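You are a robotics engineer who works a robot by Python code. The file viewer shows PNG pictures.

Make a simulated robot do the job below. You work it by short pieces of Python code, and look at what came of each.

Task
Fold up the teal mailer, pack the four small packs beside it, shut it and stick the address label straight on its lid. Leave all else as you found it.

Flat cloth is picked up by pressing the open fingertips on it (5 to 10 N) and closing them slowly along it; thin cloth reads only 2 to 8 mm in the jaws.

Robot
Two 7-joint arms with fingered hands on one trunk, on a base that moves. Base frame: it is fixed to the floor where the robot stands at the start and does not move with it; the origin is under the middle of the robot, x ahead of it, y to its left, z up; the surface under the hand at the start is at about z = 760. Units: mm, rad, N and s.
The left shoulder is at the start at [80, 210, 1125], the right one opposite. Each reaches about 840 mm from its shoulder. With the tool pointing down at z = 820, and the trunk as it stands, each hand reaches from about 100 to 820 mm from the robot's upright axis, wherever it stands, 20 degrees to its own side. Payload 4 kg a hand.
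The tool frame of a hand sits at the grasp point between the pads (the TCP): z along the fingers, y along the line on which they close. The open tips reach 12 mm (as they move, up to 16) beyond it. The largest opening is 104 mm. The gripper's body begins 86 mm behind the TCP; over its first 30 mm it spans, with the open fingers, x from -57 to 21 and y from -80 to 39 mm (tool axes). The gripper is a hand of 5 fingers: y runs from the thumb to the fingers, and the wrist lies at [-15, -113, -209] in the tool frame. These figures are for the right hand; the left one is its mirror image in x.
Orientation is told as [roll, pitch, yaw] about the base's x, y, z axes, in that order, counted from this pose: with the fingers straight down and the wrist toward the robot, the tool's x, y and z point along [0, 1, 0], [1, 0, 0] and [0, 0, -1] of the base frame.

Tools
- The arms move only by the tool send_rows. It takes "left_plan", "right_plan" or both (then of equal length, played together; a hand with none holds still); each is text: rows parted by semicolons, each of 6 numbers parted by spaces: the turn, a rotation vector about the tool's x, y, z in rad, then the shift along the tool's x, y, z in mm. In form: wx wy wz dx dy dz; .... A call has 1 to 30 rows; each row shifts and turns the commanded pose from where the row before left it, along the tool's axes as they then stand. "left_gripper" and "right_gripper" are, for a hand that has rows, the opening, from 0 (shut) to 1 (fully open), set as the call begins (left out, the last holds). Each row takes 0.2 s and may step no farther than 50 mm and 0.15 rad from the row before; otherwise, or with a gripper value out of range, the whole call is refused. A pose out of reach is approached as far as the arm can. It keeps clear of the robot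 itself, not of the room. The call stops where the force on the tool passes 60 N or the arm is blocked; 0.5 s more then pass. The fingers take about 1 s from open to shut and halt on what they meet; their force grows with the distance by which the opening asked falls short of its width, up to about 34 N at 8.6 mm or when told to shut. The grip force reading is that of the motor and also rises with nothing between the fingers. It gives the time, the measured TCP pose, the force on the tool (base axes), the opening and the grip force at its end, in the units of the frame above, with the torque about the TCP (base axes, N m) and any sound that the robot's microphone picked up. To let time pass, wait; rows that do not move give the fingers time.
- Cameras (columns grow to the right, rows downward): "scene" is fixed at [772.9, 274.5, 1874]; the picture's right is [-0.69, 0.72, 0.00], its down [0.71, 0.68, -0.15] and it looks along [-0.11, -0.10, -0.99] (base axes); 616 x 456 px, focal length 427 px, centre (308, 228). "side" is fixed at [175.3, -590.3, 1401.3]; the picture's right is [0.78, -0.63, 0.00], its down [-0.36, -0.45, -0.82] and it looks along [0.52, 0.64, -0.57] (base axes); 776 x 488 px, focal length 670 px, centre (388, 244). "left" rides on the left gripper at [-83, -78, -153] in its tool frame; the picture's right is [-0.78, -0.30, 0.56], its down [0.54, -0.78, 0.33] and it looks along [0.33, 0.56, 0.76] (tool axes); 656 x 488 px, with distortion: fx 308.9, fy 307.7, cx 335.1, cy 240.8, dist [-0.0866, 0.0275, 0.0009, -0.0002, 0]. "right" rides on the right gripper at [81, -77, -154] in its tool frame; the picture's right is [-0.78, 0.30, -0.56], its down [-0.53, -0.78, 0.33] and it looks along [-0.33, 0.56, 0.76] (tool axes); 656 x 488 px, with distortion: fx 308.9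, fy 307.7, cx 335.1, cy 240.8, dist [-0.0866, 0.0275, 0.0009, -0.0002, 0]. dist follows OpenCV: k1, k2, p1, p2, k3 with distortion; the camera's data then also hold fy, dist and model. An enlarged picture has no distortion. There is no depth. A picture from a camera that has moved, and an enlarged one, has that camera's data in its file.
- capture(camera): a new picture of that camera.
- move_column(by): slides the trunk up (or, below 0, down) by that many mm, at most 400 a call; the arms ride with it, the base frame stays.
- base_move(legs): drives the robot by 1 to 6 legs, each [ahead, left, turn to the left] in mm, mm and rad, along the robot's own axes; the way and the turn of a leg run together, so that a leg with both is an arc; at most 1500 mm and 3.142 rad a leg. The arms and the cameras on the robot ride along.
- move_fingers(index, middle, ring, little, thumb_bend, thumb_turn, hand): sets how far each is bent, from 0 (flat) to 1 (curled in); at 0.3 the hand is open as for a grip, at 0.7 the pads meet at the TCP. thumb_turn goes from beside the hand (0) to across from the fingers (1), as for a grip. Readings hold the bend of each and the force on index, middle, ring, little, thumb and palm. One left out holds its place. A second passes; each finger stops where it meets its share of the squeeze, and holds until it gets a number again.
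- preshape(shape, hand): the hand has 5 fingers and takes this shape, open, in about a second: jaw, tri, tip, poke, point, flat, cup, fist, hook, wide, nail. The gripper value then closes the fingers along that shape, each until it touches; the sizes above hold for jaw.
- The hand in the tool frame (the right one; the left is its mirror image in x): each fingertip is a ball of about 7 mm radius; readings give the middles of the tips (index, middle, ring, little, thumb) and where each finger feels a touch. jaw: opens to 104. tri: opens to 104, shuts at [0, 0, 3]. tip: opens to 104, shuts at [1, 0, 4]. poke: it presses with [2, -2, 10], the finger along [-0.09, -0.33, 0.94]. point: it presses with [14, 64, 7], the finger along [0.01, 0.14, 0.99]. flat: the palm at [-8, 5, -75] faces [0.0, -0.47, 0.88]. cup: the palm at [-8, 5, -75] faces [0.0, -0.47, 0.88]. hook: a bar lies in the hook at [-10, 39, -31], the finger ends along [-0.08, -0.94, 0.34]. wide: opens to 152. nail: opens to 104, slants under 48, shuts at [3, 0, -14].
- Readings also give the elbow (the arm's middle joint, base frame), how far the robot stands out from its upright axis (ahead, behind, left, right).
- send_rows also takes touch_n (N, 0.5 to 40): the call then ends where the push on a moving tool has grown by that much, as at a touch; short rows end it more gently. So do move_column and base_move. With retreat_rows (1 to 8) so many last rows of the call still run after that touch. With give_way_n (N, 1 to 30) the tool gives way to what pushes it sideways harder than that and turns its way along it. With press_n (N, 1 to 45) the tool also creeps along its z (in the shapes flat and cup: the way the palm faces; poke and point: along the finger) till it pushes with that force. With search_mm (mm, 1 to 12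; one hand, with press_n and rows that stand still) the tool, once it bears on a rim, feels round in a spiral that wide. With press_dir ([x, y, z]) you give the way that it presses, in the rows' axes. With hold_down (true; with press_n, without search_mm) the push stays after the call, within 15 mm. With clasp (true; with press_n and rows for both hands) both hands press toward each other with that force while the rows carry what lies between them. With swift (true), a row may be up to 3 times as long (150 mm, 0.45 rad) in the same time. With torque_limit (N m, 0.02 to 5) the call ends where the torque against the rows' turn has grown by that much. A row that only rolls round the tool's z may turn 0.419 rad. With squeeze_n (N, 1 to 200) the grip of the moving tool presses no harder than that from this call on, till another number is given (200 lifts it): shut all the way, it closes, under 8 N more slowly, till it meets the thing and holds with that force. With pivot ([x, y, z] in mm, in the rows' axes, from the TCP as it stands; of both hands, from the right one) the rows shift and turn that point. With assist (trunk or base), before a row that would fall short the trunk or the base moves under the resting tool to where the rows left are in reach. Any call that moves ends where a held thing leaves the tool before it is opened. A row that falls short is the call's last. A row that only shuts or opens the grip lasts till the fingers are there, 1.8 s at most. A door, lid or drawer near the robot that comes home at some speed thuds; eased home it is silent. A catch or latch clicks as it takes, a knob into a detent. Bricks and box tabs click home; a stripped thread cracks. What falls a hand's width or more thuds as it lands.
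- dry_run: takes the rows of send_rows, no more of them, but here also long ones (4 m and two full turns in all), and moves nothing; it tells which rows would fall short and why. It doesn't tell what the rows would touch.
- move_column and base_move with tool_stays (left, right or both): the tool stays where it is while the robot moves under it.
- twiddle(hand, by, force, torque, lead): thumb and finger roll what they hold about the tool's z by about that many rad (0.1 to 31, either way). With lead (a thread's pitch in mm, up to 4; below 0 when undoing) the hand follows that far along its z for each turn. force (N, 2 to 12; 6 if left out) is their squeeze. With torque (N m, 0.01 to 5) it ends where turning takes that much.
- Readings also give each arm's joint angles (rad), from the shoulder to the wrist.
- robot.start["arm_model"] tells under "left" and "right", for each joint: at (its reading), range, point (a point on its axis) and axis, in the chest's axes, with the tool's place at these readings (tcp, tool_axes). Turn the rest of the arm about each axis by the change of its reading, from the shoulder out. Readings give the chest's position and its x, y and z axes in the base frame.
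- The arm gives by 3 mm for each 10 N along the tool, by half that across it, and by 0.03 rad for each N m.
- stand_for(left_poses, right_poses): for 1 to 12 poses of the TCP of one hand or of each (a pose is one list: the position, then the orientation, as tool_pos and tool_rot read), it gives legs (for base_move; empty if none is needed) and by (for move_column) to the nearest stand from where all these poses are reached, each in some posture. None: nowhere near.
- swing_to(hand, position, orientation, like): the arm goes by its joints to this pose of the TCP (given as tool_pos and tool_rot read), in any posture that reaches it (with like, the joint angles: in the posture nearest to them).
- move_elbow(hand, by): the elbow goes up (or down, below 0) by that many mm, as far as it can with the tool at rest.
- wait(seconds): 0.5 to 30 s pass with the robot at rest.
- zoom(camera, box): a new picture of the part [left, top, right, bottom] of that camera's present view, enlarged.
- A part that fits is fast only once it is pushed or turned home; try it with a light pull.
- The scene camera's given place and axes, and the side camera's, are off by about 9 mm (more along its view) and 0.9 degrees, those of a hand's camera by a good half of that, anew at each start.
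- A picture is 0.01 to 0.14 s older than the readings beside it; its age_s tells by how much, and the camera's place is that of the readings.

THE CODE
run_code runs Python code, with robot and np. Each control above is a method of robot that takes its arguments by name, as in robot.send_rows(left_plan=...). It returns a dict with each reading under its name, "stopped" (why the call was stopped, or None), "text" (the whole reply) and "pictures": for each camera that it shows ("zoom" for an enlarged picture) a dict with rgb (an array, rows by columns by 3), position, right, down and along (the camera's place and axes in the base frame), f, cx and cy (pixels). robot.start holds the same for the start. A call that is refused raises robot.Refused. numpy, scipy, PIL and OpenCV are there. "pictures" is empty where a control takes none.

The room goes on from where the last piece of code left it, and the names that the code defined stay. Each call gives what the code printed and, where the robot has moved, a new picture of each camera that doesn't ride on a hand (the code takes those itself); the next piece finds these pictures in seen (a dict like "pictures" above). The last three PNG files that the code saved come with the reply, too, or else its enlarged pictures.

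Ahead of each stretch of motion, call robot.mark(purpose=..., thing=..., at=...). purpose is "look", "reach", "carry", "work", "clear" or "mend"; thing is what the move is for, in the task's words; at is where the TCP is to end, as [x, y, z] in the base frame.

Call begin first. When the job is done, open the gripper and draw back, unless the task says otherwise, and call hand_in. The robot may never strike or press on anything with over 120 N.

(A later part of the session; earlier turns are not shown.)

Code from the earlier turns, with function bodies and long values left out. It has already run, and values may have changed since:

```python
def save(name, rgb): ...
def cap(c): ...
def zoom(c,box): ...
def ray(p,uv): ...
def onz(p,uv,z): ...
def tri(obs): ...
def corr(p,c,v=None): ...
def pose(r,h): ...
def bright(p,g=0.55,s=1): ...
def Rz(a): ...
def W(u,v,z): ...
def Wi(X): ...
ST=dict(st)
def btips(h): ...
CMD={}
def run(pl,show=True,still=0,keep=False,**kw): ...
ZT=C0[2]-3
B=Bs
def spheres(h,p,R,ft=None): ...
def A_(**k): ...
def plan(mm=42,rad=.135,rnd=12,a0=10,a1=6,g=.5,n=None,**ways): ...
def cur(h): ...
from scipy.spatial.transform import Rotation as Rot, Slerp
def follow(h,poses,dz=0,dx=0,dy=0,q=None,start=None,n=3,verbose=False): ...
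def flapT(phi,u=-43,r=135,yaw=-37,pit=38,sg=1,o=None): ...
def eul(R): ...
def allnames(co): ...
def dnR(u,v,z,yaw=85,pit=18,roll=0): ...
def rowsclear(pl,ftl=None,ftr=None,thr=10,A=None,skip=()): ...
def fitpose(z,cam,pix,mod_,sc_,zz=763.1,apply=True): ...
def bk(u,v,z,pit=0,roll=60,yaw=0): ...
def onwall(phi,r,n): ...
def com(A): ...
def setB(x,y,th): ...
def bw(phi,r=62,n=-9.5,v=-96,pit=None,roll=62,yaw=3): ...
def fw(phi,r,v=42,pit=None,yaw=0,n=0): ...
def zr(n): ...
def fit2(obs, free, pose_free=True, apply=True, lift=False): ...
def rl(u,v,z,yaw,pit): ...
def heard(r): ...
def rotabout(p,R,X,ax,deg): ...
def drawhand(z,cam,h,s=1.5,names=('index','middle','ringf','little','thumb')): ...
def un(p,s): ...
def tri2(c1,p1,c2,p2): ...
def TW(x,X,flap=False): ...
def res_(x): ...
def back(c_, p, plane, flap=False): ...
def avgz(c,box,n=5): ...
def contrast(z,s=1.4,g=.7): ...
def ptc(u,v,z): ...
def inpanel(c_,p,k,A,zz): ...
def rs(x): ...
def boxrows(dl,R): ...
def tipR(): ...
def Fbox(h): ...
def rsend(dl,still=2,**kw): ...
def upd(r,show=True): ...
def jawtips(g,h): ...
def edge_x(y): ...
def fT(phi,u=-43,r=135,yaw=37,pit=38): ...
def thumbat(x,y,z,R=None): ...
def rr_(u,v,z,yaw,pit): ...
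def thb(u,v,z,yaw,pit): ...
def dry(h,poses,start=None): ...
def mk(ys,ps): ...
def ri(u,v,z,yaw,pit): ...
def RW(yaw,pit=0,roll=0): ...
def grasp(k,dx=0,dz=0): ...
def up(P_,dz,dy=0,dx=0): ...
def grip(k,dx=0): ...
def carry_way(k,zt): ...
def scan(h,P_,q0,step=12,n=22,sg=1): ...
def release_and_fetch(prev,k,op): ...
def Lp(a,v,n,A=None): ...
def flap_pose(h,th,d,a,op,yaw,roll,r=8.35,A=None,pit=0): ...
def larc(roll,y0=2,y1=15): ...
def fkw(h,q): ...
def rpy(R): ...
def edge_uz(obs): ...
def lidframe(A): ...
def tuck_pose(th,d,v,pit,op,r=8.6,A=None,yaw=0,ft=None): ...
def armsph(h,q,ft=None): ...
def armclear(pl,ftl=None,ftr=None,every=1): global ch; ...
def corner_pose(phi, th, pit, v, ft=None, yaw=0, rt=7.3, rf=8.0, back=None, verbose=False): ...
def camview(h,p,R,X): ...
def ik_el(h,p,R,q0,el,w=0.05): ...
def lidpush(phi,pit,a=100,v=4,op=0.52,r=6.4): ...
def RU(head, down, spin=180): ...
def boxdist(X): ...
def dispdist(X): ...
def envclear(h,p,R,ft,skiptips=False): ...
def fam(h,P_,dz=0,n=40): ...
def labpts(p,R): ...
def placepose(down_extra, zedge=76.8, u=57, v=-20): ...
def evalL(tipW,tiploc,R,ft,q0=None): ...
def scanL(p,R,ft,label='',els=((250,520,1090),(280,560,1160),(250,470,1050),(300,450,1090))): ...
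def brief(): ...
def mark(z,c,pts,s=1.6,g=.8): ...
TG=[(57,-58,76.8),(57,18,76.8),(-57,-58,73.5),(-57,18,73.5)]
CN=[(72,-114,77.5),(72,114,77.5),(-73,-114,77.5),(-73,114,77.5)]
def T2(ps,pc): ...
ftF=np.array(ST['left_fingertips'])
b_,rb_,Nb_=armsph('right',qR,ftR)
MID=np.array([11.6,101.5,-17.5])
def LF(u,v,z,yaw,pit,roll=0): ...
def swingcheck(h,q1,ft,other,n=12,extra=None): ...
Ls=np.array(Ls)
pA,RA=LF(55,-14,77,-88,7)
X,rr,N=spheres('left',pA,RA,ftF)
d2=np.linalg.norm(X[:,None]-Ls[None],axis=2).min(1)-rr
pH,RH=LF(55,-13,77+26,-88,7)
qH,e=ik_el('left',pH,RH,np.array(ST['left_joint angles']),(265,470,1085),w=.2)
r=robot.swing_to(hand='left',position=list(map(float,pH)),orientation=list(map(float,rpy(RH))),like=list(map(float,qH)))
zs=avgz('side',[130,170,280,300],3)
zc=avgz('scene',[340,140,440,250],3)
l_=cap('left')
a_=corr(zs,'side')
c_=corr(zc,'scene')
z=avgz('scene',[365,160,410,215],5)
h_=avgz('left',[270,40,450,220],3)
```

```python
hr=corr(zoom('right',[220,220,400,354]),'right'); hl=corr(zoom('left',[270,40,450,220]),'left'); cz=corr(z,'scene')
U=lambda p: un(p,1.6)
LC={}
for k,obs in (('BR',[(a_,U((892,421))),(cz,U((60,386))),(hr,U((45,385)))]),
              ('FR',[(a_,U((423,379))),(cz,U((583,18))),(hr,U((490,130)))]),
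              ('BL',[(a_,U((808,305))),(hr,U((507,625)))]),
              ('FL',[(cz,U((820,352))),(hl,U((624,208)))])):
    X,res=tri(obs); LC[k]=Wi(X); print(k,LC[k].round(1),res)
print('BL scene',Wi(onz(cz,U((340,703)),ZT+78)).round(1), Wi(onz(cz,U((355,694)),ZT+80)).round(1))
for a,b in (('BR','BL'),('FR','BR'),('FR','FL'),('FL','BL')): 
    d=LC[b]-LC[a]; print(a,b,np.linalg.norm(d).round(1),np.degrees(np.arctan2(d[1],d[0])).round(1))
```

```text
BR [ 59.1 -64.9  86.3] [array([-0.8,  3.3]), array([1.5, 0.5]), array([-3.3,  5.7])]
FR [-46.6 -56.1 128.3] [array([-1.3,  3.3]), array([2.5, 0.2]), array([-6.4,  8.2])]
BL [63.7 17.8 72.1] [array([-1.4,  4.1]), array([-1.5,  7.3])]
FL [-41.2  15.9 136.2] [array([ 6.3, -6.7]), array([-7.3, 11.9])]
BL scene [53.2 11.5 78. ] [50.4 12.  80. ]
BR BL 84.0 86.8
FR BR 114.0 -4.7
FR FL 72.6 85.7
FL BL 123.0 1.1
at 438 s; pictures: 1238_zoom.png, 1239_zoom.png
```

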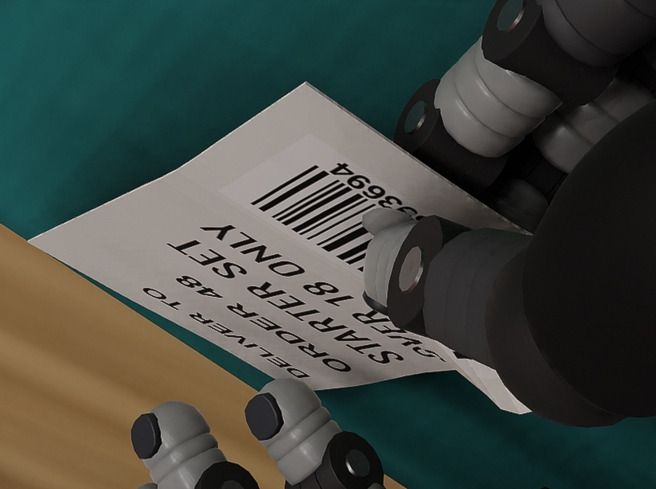

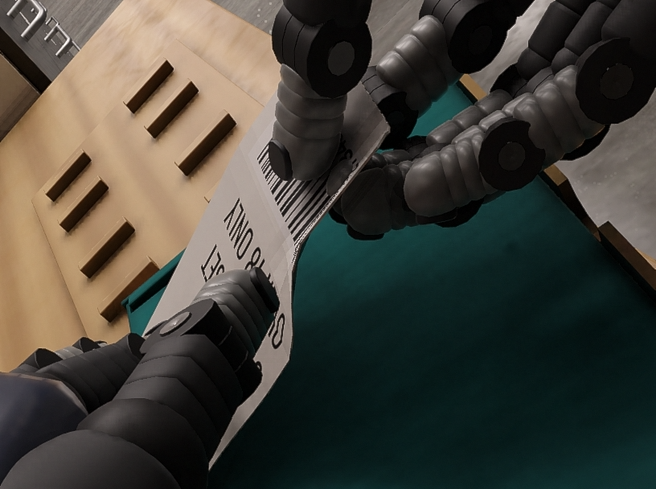

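```python
BRc=np.array([59.5,-65.3,88.]); FRc=np.array([-45.8,-56.3,129.6])
cand=[Wi(onz(a_,U((808,305)),ZT+zz)) for zz in np.arange(74,86,.1)]
BLc=min(cand,key=lambda X:abs(np.linalg.norm(X-BRc)-76)); print('BL',BLc.round(1))
def squarefix(BRc,BLc,FRc,p,R,u=59,v=-20,zedge=77.,dpitch=0):
    b=(BLc-BRc)/np.linalg.norm(BLc-BRc); a=(BRc-FRc)/np.linalg.norm(BRc-FRc); sl=np.arcsin(-a[2])+np.radians(dpitch)
    Q=Rot.align_vectors([[np.cos(sl),0,-np.sin(sl)],[0,1,0]],[a,b])[0]
    print('rotvec deg',np.degrees(Q.as_rotvec()).round(1),'a.b',round(a@b,3))
    Q=Q.as_matrix(); mid=(BRc+BLc)/2; pb=np.array([u,v,zedge])+Q@(Wi(p)-mid)
    return W(*pb),Rz(B.th)@Q@Rz(B.th).T@R
p1,R1=pose(ST,'right')
pN,RN=squarefix(BRc,BLc,FRc,p1,R1,u=60.5,zedge=77.5,dpitch=1)
ftR=np.array(ST['right_fingertips']); ftF=np.array(ST['left_fingertips'])
print(Wi(pN).round(1),envclear('right',pN,RN,ftR),follow('right',[(pN,RN)])[0])
MID=ftF[1]-np.array([0,2.3,.8])
pL,RL=LF(52,-16,77+19,-88,7,1.5)
print(Wi(pL+ftF@RL.T).round(1))
CMD.clear()
pl=plan(right=[(pN,RN)],left=[(pL,RL)],mm=6,rad=.05,a0=12,a1=8)
print(len(pl['right'][0])-1); armclear(pl,ftF,ftR)
```

```text
BL [62.6 10.1 78.8]
rotvec deg [6.9 0.7 2.2] a.b 0.003
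[-31.2 -21.  116.2] {'box': (11, 'middle'), 'table': (90, 'middle'), 'disp': (298, 'thumb_tip')} [(0, 270, 6, np.float64(0.62))]
[[ 30.1  -6.4 100.3]
 [ 52.1 -18.4 102.5]
 [ 74.2  -9.7 106.4]
 [ 95.5  15.8 116.1]
 [ -0.8  31.5 121.9]]
3
0:30 thumb_tip-ringf_tip | 1:28 thumb_tip-ringf_tip | 2:26 thumb_tip-ringf_tip | 3:24 thumb_tip-ringf_tip
at 438 s; pictures: none, as the robot has not moved
```

```python
pL,RL=LF(52,-16,77+19,-88,7,-3)
print(Wi(pL+ftF@RL.T).round(1))
robot.mark(purpose='carry',thing='address label',at=[round(float(x)) for x in pN])
pl=plan(right=[(pN,RN)],left=[(pL,RL)],mm=6,rad=.04,a0=10,a1=8)
r=run(pl,show=False,keep=True); print(r['stopped']); brief()
zs=avgz('side',[130,170,280,300],3); z=avgz('scene',[365,160,410,215],4)
save('a.png',mark(zs,'side',TG+CN)); save('b.png',mark(z,'scene',TG+CN))
```

```text
[[ 30.   -6.2 101.9]
 [ 52.  -18.4 102.5]
 [ 74.5  -9.9 104.7]
 [ 96.7  15.4 112.6]
 [  1.3  32.  125.8]]
None
left box [35.8 85.2 70.2] F [0.5 0.5 0.1] w 0.0 ff [0.0, 0.0, 0.1, 0.0, 0.0, 0.1] q [ 0.44  0.69 -0.69  0.76  1.18 -1.52 -1.77]
right box [-31.2 -21.3 116.2] F [-0.9 -0.7 -0.2] w 0.0 ff [8.1, 3.7, 0.0, 0.0, 11.8, 0.1] q [-1.17  0.22  0.2   1.45 -0.47 -1.39 -2.05]
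at 440 s; pictures: scene, side, a.png, b.png
```

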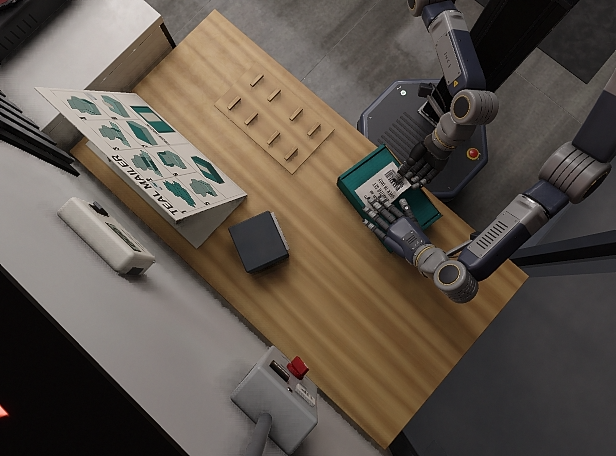

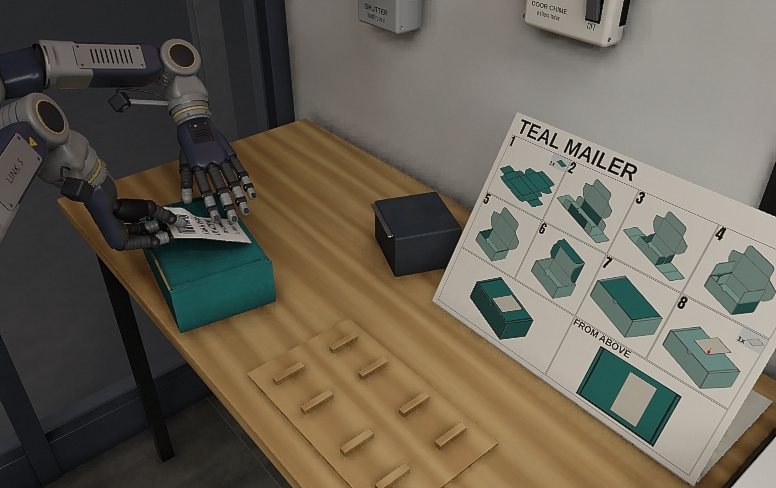

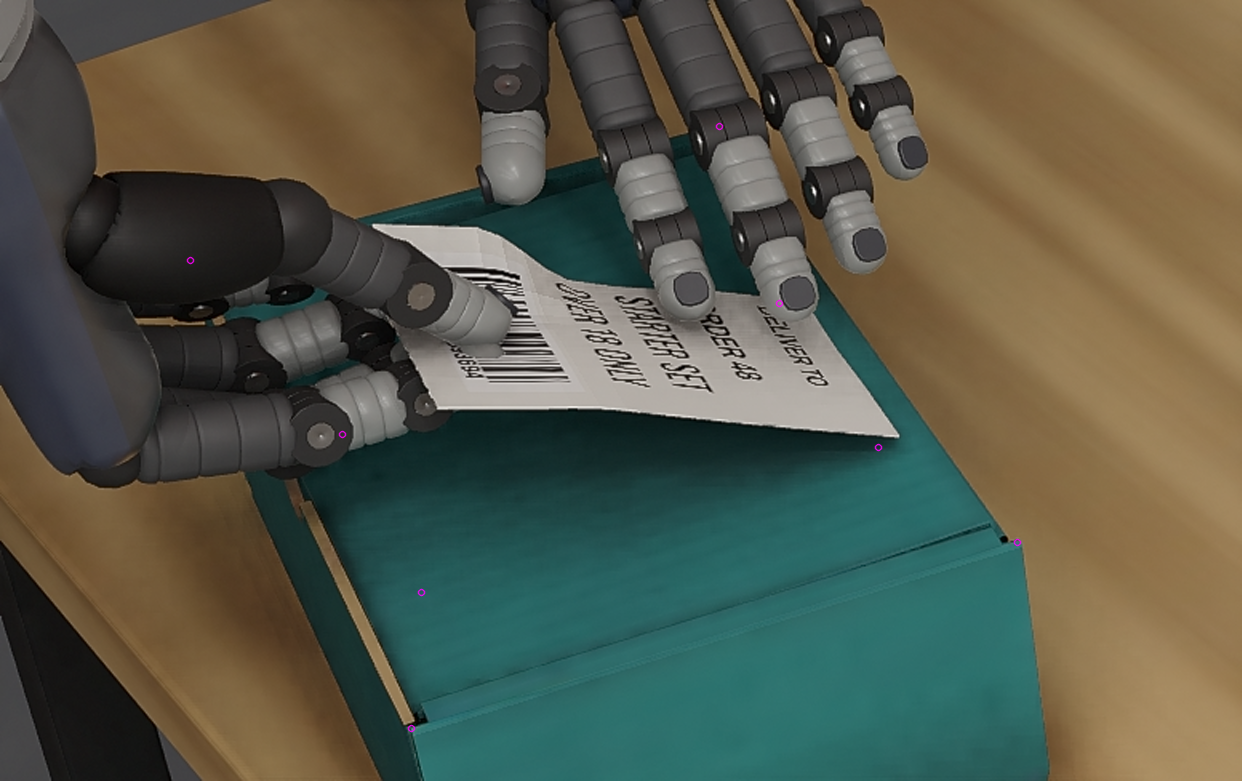

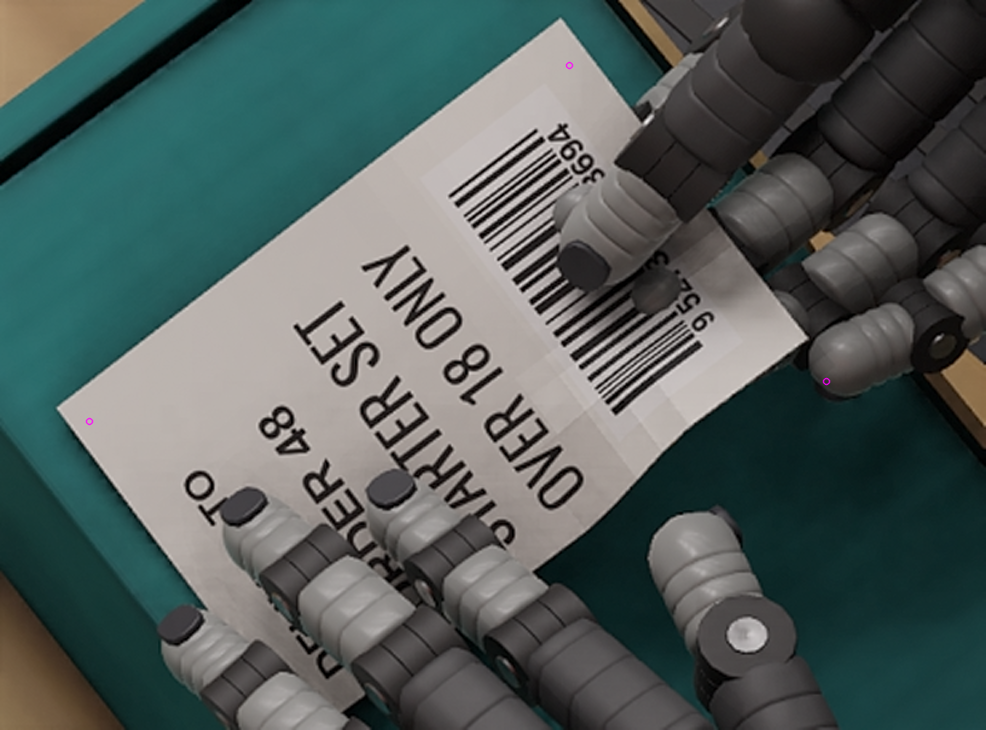

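```python
a_=corr(zs,'side'); cz=corr(z,'scene')
for k,obs in (('BR',[(a_,U((899,437))),(cz,U((56,408)))]),('FR',[(a_,U((438,409))),(cz,U((561,17)))]),('FL',[(a_,U((371,226))),(cz,U((808,338)))])):
    X,res=tri(obs); LC[k]=Wi(X); print(k,LC[k].round(1),res)
d=LC['BR']-LC['FR']; print('right edge',np.degrees(np.arctan2(d[1],d[0])).round(1))
# far edge: side ray plane vs scene line
def plane(cam,p,q): n=np.cross(ray(cam,U(p)),ray(cam,U(q))); return n/np.linalg.norm(n)
e=np.cross(plane(a_,(899,437),(815,316)),plane(cz,(56,408),(200,606))); e=Rz(B.th).T@e; e/=np.linalg.norm(e)*np.sign(e[1]); print('far edge dir',e.round(3),'BL',(LC['BR']+76*e).round(1))
print(btips('left'))
```

```text
BR [ 61.3 -63.1  81.3] [array([0.1, 0. ]), array([ 0.1, -0. ])]
FR [-44.7 -59.8 123. ] [array([-0.5, -0.1]), array([-0.5,  0.2])]
FL [-39.9  12.9 132.3] [array([0.3, 0. ]), array([ 0.3, -0.1])]
right edge -1.8
far edge dir [ 0.03  1.   -0.06] BL [63.3 12.8 76.7]
[[ 29.5  -4.8 101.8]
 [ 50.3 -16.9 102.3]
 [ 72.7  -8.4 104.5]
 [ 94.9  16.9 112.3]
 [ -0.4  33.5 125.7]]
at 440 s; pictures: none, as the robot has not moved
```

```python
p1,R1=cur('right'); p2,R2=cur('left')
pin=W(-27.5,-22,120)
pT,RT=rotabout(p1,R1,pin,[0,0,1],2.0); pT=pT+Rz(B.th)@np.array([-1.5,2.,0])
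pT,RT=rotabout(pT,RT,pin,Rz(B.th)@[1,0,0],1.5)
Pr=[p1,(p1+pT)/2,pT]; Rr=[R1,Rot.from_matrix([R1,RT]).mean().as_matrix(),RT]
dz=np.array([0,0,1.])
Pl=[p2,p2,p2-1*dz]; Rl_=[R2]*3
for k,dd in enumerate((4,8,12,15,17)):
    Pl.append(p2-dd*dz); Rl_.append(R2); Pr.append(pT-dz*min(2,.5*(k+1))); Rr.append(RT)
pl={'right':(Pr,Rr),'left':(Pl,Rl_)}
print(envclear('right',Pr[-1],RT,ftR))
robot.mark(purpose='work',thing='address label',at=[round(float(x)) for x in Pl[-1]])
r=run(pl,show=False,keep=True); print(r['stopped']); brief(); print(btips('left'))
zs=avgz('side',[130,170,280,300],3); z=avgz('scene',[365,160,410,215],4)
save('a.png',mark(zs,'side',TG+CN)); save('b.png',mark(z,'scene',TG+CN))
```

```text
{'box': (10, 'middle'), 'table': (88, 'middle'), 'disp': (299, 'thumb_tip')}
None
left box [35.  84.4 52. ] F [ 0.1 -0.6  0.5] w 0.0 ff [0.8, 0.3, 0.1, 0.1, 0.1, 0.0] q [ 0.42  0.7  -0.68  0.68  1.19 -1.49 -1.82]
right box [-31.6 -18.7 113.8] F [ 0.6  0.3 -1.1] w 0.0 ff [8.1, 3.7, 0.0, 0.0, 11.5, 0.0] q [-1.16  0.2   0.2   1.48 -0.44 -1.35 -2.08]
[[ 27.1  -4.3  83.2]
 [ 50.6 -18.6  84.5]
 [ 71.9  -9.2  86.3]
 [ 94.1  16.1  94.1]
 [ -1.2  32.7 107.5]]
at 442 s; pictures: scene, side, a.png, b.png
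```

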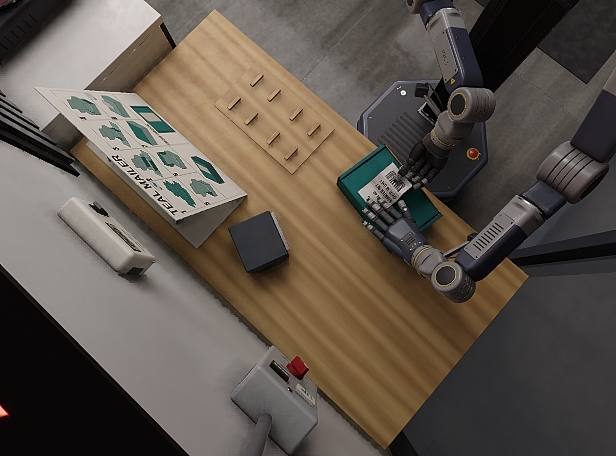

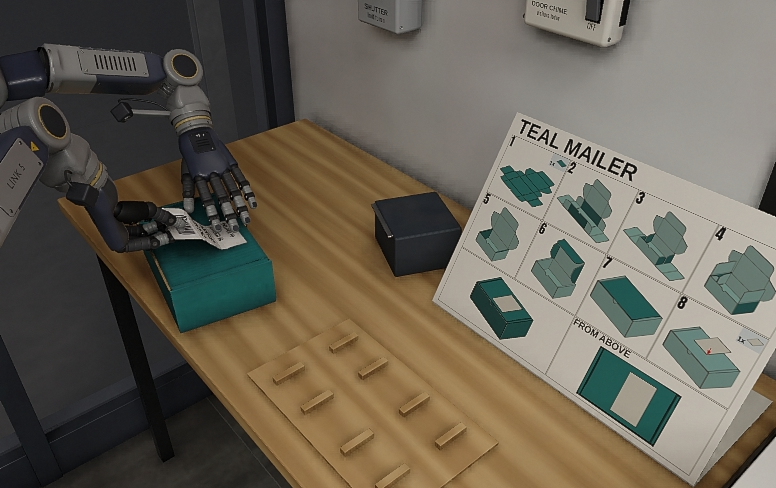

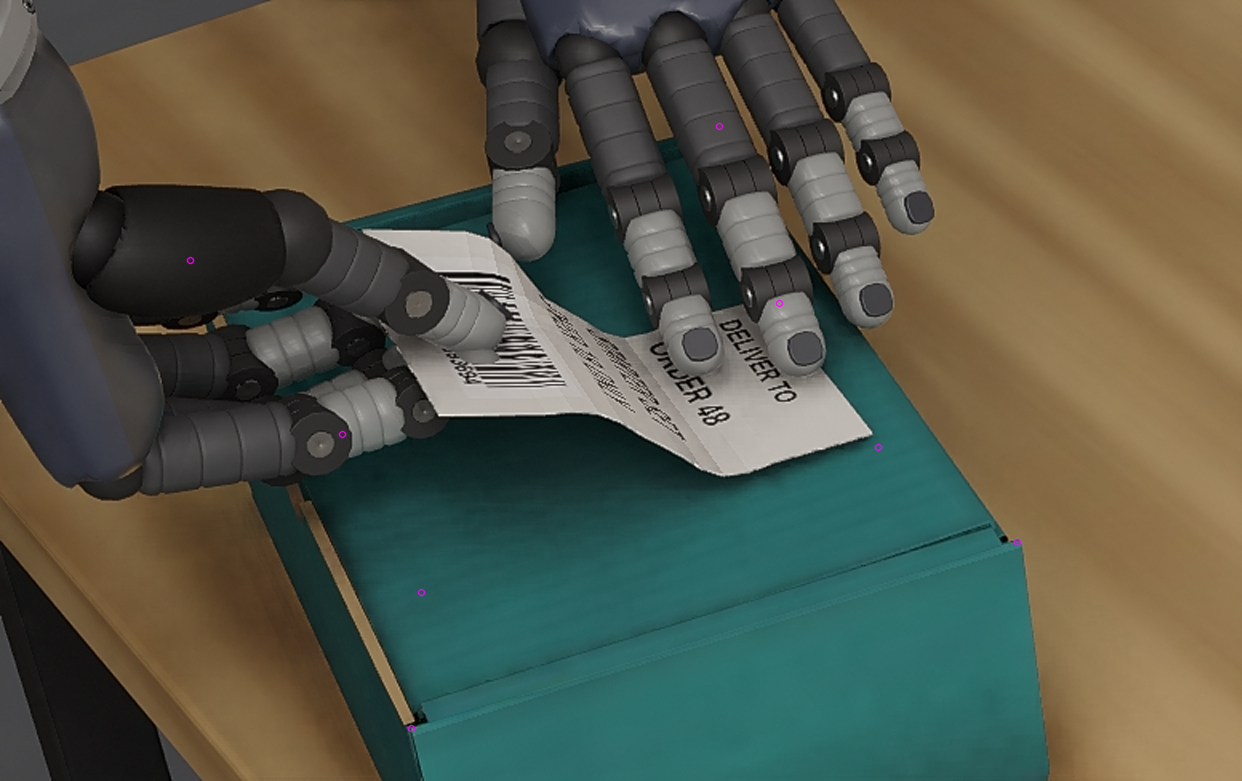

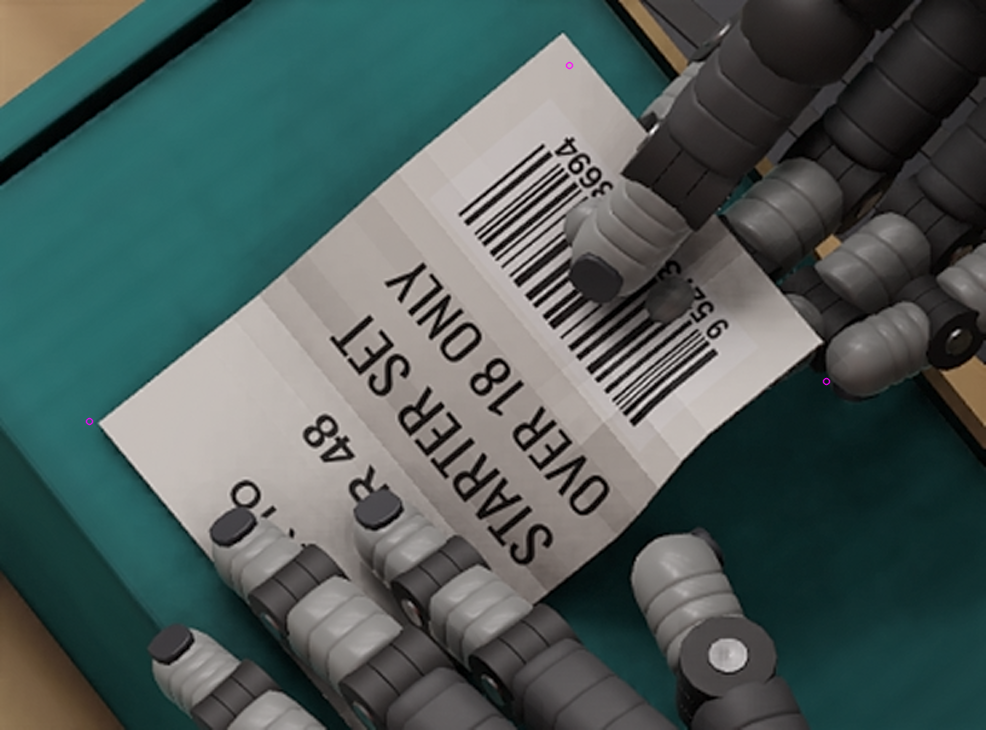

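```python
a_=corr(zs,'side'); cz=corr(z,'scene')
for k,obs in (('BR',[(a_,U((872,433))),(cz,U((98,424)))]),('K2',[(a_,U((728,476))),(cz,U((252,304)))]),('FR',[(a_,U((439,416))),(cz,U((562,33)))])):
    X,res=tri(obs); LC[k]=Wi(X); print(k,LC[k].round(1),res)
d=LC['BR']-LC['K2']; print('right edge of far strip',np.degrees(np.arctan2(d[1],d[0])).round(1))
d=LC['BR']-LC['FR']; print('right edge',np.degrees(np.arctan2(d[1],d[0])).round(1))
e=np.cross(plane(a_,(872,433),(822,369)),plane(cz,(98,424),(212,563))); e=Rz(B.th).T@e; e/=np.linalg.norm(e)*np.sign(e[1]); print('far edge dir',e.round(3),'BL',(LC['BR']+76*e).round(1))
def hd(cam,p,q,zz): 
    d=Wi(onz(cam,U(q),ZT+zz))-Wi(onz(cam,U(p),ZT+zz)); return np.degrees(np.arctan2(d[1],d[0])).round(1)
print('hinge line',hd(cz,(259,297),(505,600),78),'far edge',hd(cz,(98,424),(212,563),78),'right edge',hd(cz,(252,304),(98,424),78))
```

```text
BR [ 56.7 -56.2  79.9] [array([0.2, 0. ]), array([ 0.3, -0.1])]
K2 [ 19.8 -56.8  79.9] [array([0.9, 0.1]), array([ 1.1, -0.4])]
FR [-44.3 -57.8 119.7] [array([0.1, 0. ]), array([ 0.1, -0.1])]
right edge of far strip 1.0
right edge 0.9
far edge dir [-0.03  1.   -0.03] BL [54.8 19.8 77.7]
hinge line 90.5 far edge 91.1 right edge 1.1
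at 442 s; pictures: none, as the robot has not moved
```

```python
p2,R2=cur('left')
robot.mark(purpose='work',thing='address label',at=[round(float(x)) for x in p2-4*dz])
pd=[float(x) for x in R2.T@np.array([0,0,-1.])]
r=robot.send_rows(left_plan=zr(4),press_n=6,press_dir=pd,hold_down=True); CMD.pop('left',None); upd(r,False)
print(r['stopped']); print([l for l in r['text'].split('\n') if 'press' in l]); heard(r); brief(); print(btips('left')); print(btips('right'))
zs=avgz('side',[130,170,280,300],3); z=avgz('scene',[365,160,410,215],3)
save('a.png',mark(zs,'side',TG+CN)); save('b.png',mark(z,'scene',TG+CN))
```

```text
None
['left_still pressing with: 6']
left box [35.6 85.  48.6] F [-0.3  0.5  2.3] w 0.0 ff [0.0, 3.2, 0.0, 0.1, 0.1, 0.0] q [ 0.41  0.7  -0.67  0.66  1.2  -1.48 -1.84]
right box [-31.7 -18.9 113.8] F [ 0.4 -0.2 -0.3] w 0.0 ff [8.2, 3.0, 0.1, 0.1, 11.0, 0.1] q [-1.16  0.2   0.2   1.48 -0.44 -1.35 -2.08]
[[ 28.8  -6.5  84.9]
 [ 50.8 -19.   83.9]
 [ 72.3  -8.2  84. ]
 [ 94.6  17.1  91.7]
 [ -0.8  33.9 104.6]]
[[-28.3 -27.6 108.4]
 [-32.9  -7.9 108.1]
 [-34.5   9.3 115.7]
 [-47.5  21.1 122.3]
 [-25.8 -19.  119.6]]
at 443 s; pictures: scene, side, a.png, b.png
```

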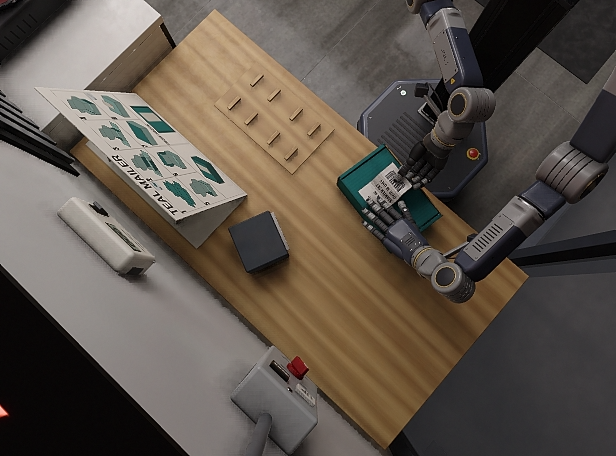

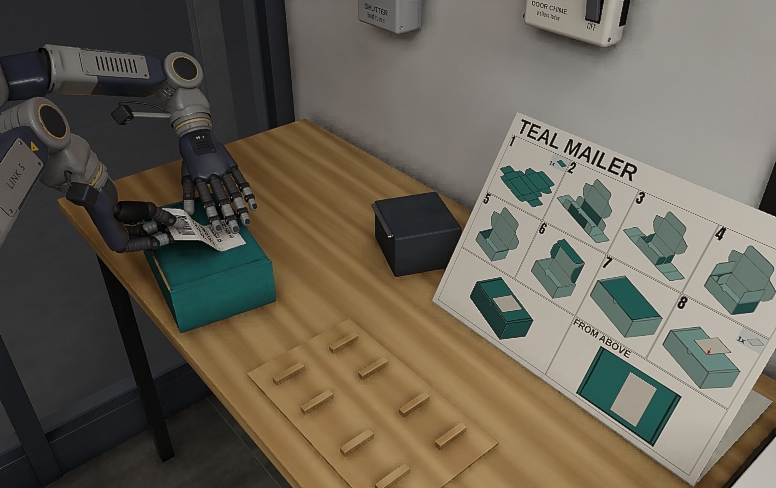

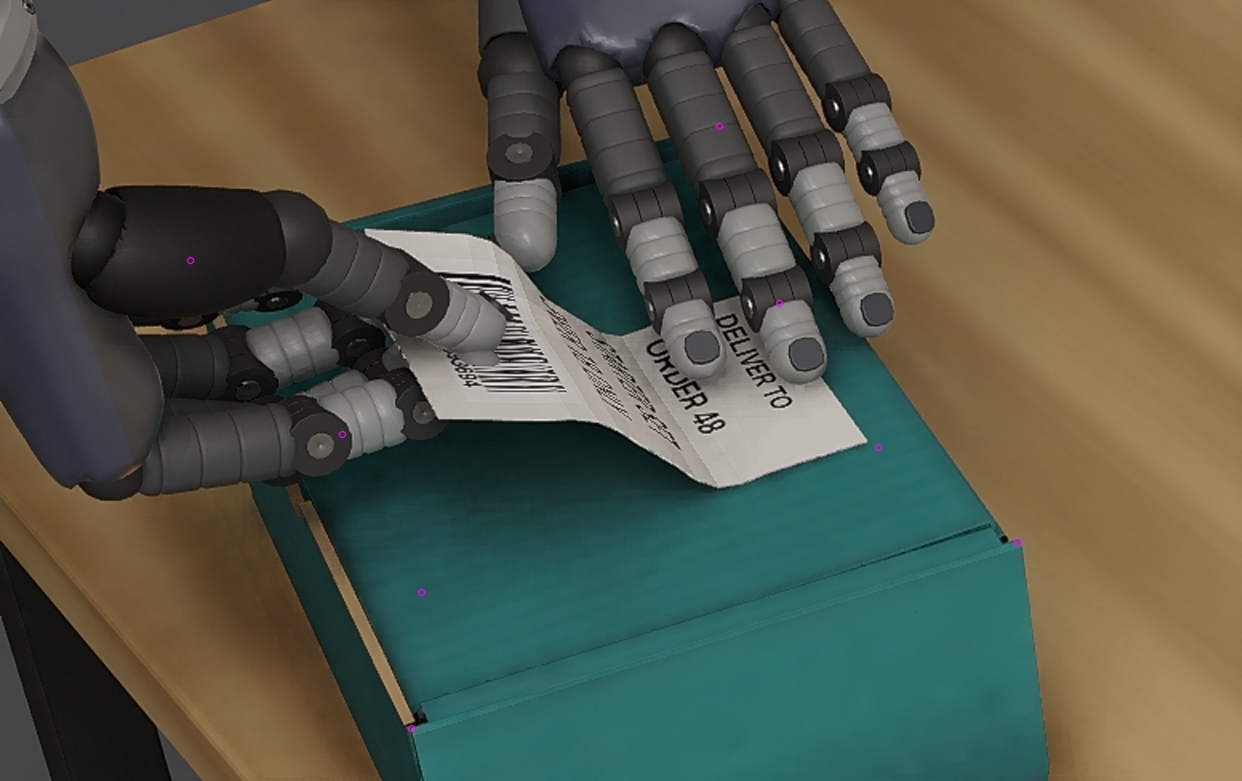

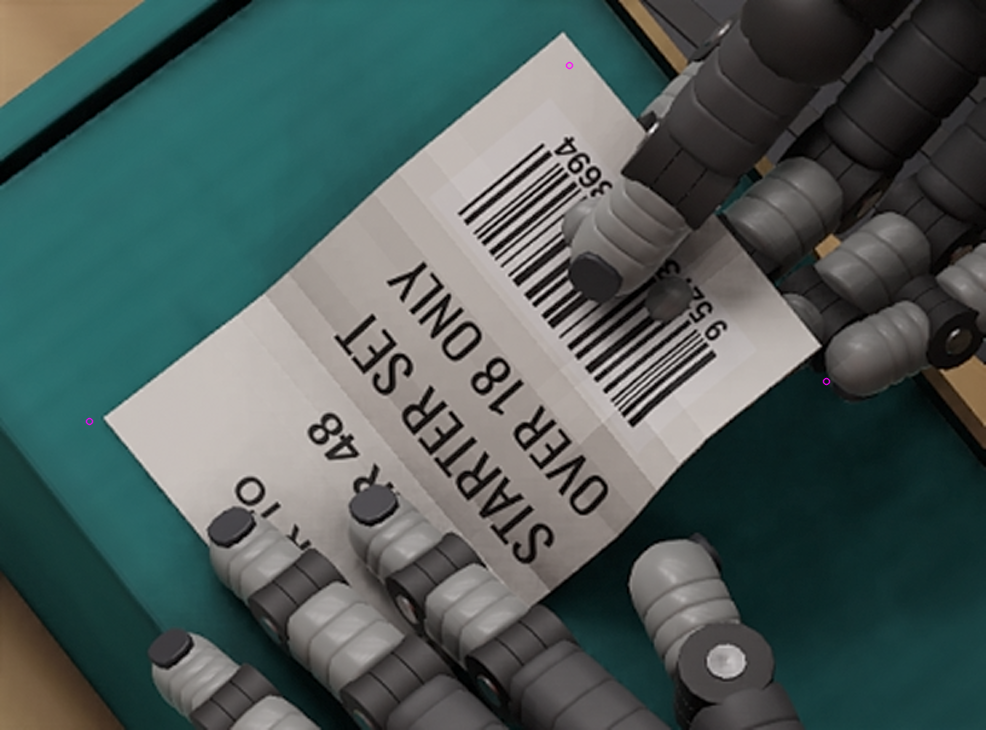

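```python
p1,R1=cur('right')
bx=lambda *d: Rz(B.th)@np.array(d,float)
way=[p1,p1+bx(0,0,2),p1+bx(0,0,4),p1+bx(-4,0,6),p1+bx(-11,0,8),p1+bx(-20,0,10),p1+bx(-30,0,12),p1+bx(-39,0,14),p1+bx(-46,0,16),p1+bx(-50,0,17)]
pl={'right':(way,[R1]*len(way))}
ft2=jawtips(.16,'right')
print([envclear('right',p,R1,ft2)['box'] for p in way]); armclear(pl,ftF,ft2,every=3); print(follow('right',[(way[-1],R1)])[0])
robot.mark(purpose='clear',thing='address label',at=[round(float(x)) for x in way[-1]])
r=run(pl,show=False,keep=True,right_gripper=.16); print(r['stopped']); heard(r); brief(); print(btips('left')); print(btips('right'))
zs=avgz('side',[130,170,280,300],3); z=avgz('scene',[365,160,410,215],3)
save('a.png',mark(zs,'side',TG+CN)); save('b.png',mark(z,'scene',TG+CN))
```

```text
[(3, 'middle'), (5, 'middle'), (7, 'middle'), (9, 'middle'), (11, 'middle'), (14, 'middle'), (18, 'middle'), (23, 'middle'), (29, 'middle'), (31, 'index_tip')]
0:31 thumb_tip-ringf_tip | 3:34 thumb_tip-ringf_tip | 6:59 thumb_tip-ringf_tip | 9:78 thumb_tip-middle_tip
[(0, 251, 6, np.float64(0.53))]
None
left box [34.9 84.  45.9] F [-2.   1.3  5.9] w 96.0 ff [0.0, 5.5, 0.1, 0.1, 0.0, 0.0] q [ 0.4   0.7  -0.66  0.63  1.21 -1.48 -1.87]
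right box [-82.2 -18.6 130.4] F [-0.   0.3  0.3] w 16.1 ff [0.0, 0.7, 0.0, 0.0, 0.1, 0.1] q [-1.25  0.15  0.12  1.58 -0.46 -1.47 -1.96]
[[ 26.9  -7.9  84.7]
 [ 50.5 -19.5  81. ]
 [ 71.   -9.2  82.2]
 [ 93.4  16.1  89.6]
 [ -1.9  33.6 102.3]]
[[ -84.7  -23.5  114.4]
 [ -85.6   -7.7  115.7]
 [ -91.4    9.3  117.4]
 [-105.9   22.7  122.6]
 [ -72.5  -18.3  144. ]]
at 446 s; pictures: scene, side, a.png, b.png
```

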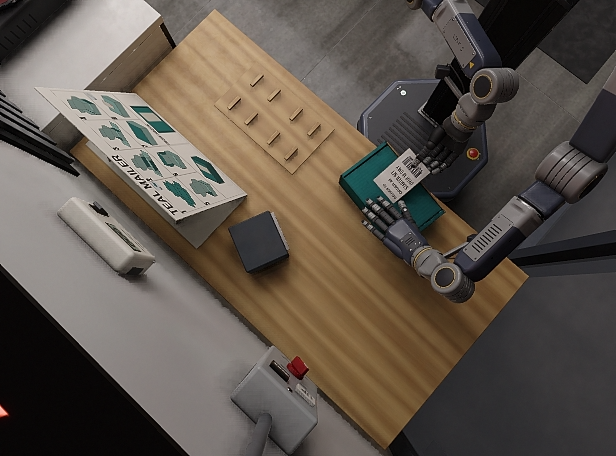

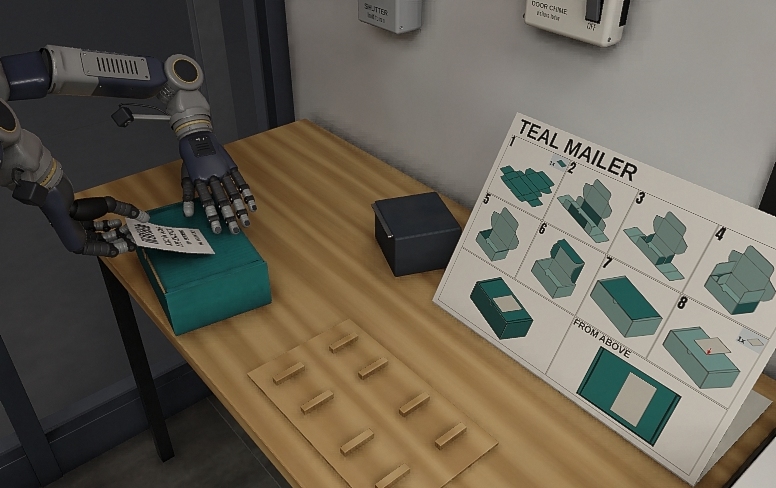

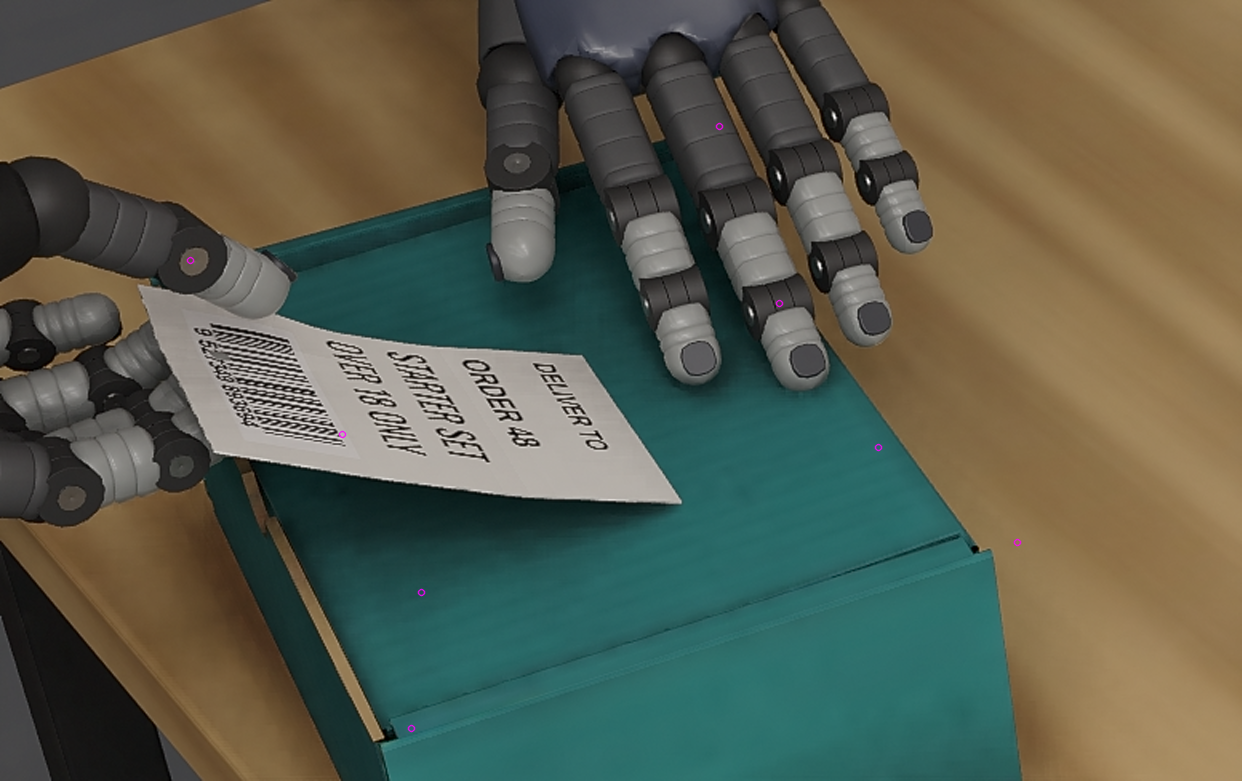

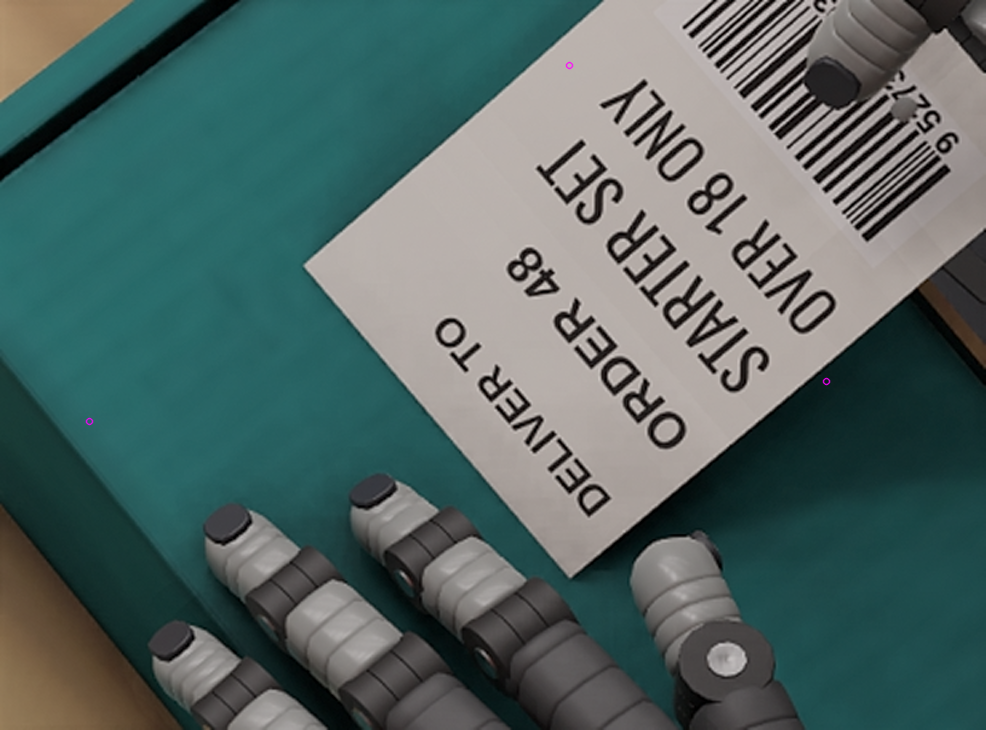

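```python
print(r['text'])
h1=avgz('right',[230,220,400,346],3); save('a.png',bright(h1,.6,1.7))
h2=avgz('left',[290,10,470,190],3); save('b.png',bright(h2,.55,1.7))
h3=avgz('side',[95,200,175,265],5); save('c.png',bright(h3,.7,1.5))
```

```text
clock: 445.6
left_tool_pos: [520.4, 323.2, 806.4]
left_tool_rot: [-0.051, -0.142, -1.701]
left_ft_force: [-1.8, 1.6, 5.9]
left_still pressing with: 6
left_wrist_torque: [-0.59, -0.03, -0.2]
left_gripper_width: 96.0
left_finger_force: 0.1
left_shape: flat
left_bend: [0.01, 0.0, 0.0, 0.01, 0.32, 0.0]
left_finger forces: [0.0, 5.5, 0.1, 0.1, 0.0, 0.0]
left_fingertips: [[-11.9, 96.2, -24.8], [11.6, 107.8, -20.6], [32.3, 98.3, -24.2], [54.8, 75.0, -36.2], [-40.6, 56.8, -46.8]]
left_touch: [-, [12.0, 106.8, -17.4], -, -, -]
left_joint angles: [0.401, 0.705, -0.665, 0.63, 1.208, -1.48, -1.866]
left_elbow: [273.9, 462.0, 1073.5]
right_tool_pos: [388.6, 240.4, 890.9]
right_tool_rot: [-0.166, 1.143, 2.933]
right_ft_force: [0.0, 0.3, 0.3]
right_wrist_torque: [0.02, -0.01, -0.01]
right_gripper_width: 16.1
right_finger_force: 0.1
right_shape: jaw
right_bend: [0.63, 0.64, 0.64, 0.64, 0.64, 1.0]
right_finger forces: [0.0, 0.7, 0.0, 0.0, 0.1, 0.1]
right_fingertips: [[5.7, 15.5, 3.7], [-10.2, 15.1, 4.3], [-27.8, 16.3, 0.4], [-42.9, 17.8, -13.3], [-0.3, -16.3, 3.3]]
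right_touch: [-, [-10.0, 8.8, 5.4], -, -, -]
right_joint angles: [-1.248, 0.147, 0.124, 1.585, -0.457, -1.471, -1.958]
right_elbow: [112.3, -13.8, 1012.2]
right joints allow a turn about the tool's z of: [1.222, -1.745]
trunk travel left (down, up): [-689.0, 151.0]
robot x, y, heading: [29.6, 170.7, -0.003]
stands out: [582.0, 270.0, 358.0, 291.0]
chest position: [30.7, 172.9, 1313.5]
chest axes: [[1.0, 0.0, -0.0013], [0.0, 1.0, -0.0009], [0.0013, 0.0009, 1.0]]
at 446 s; pictures: a.png, b.png, c.png
```

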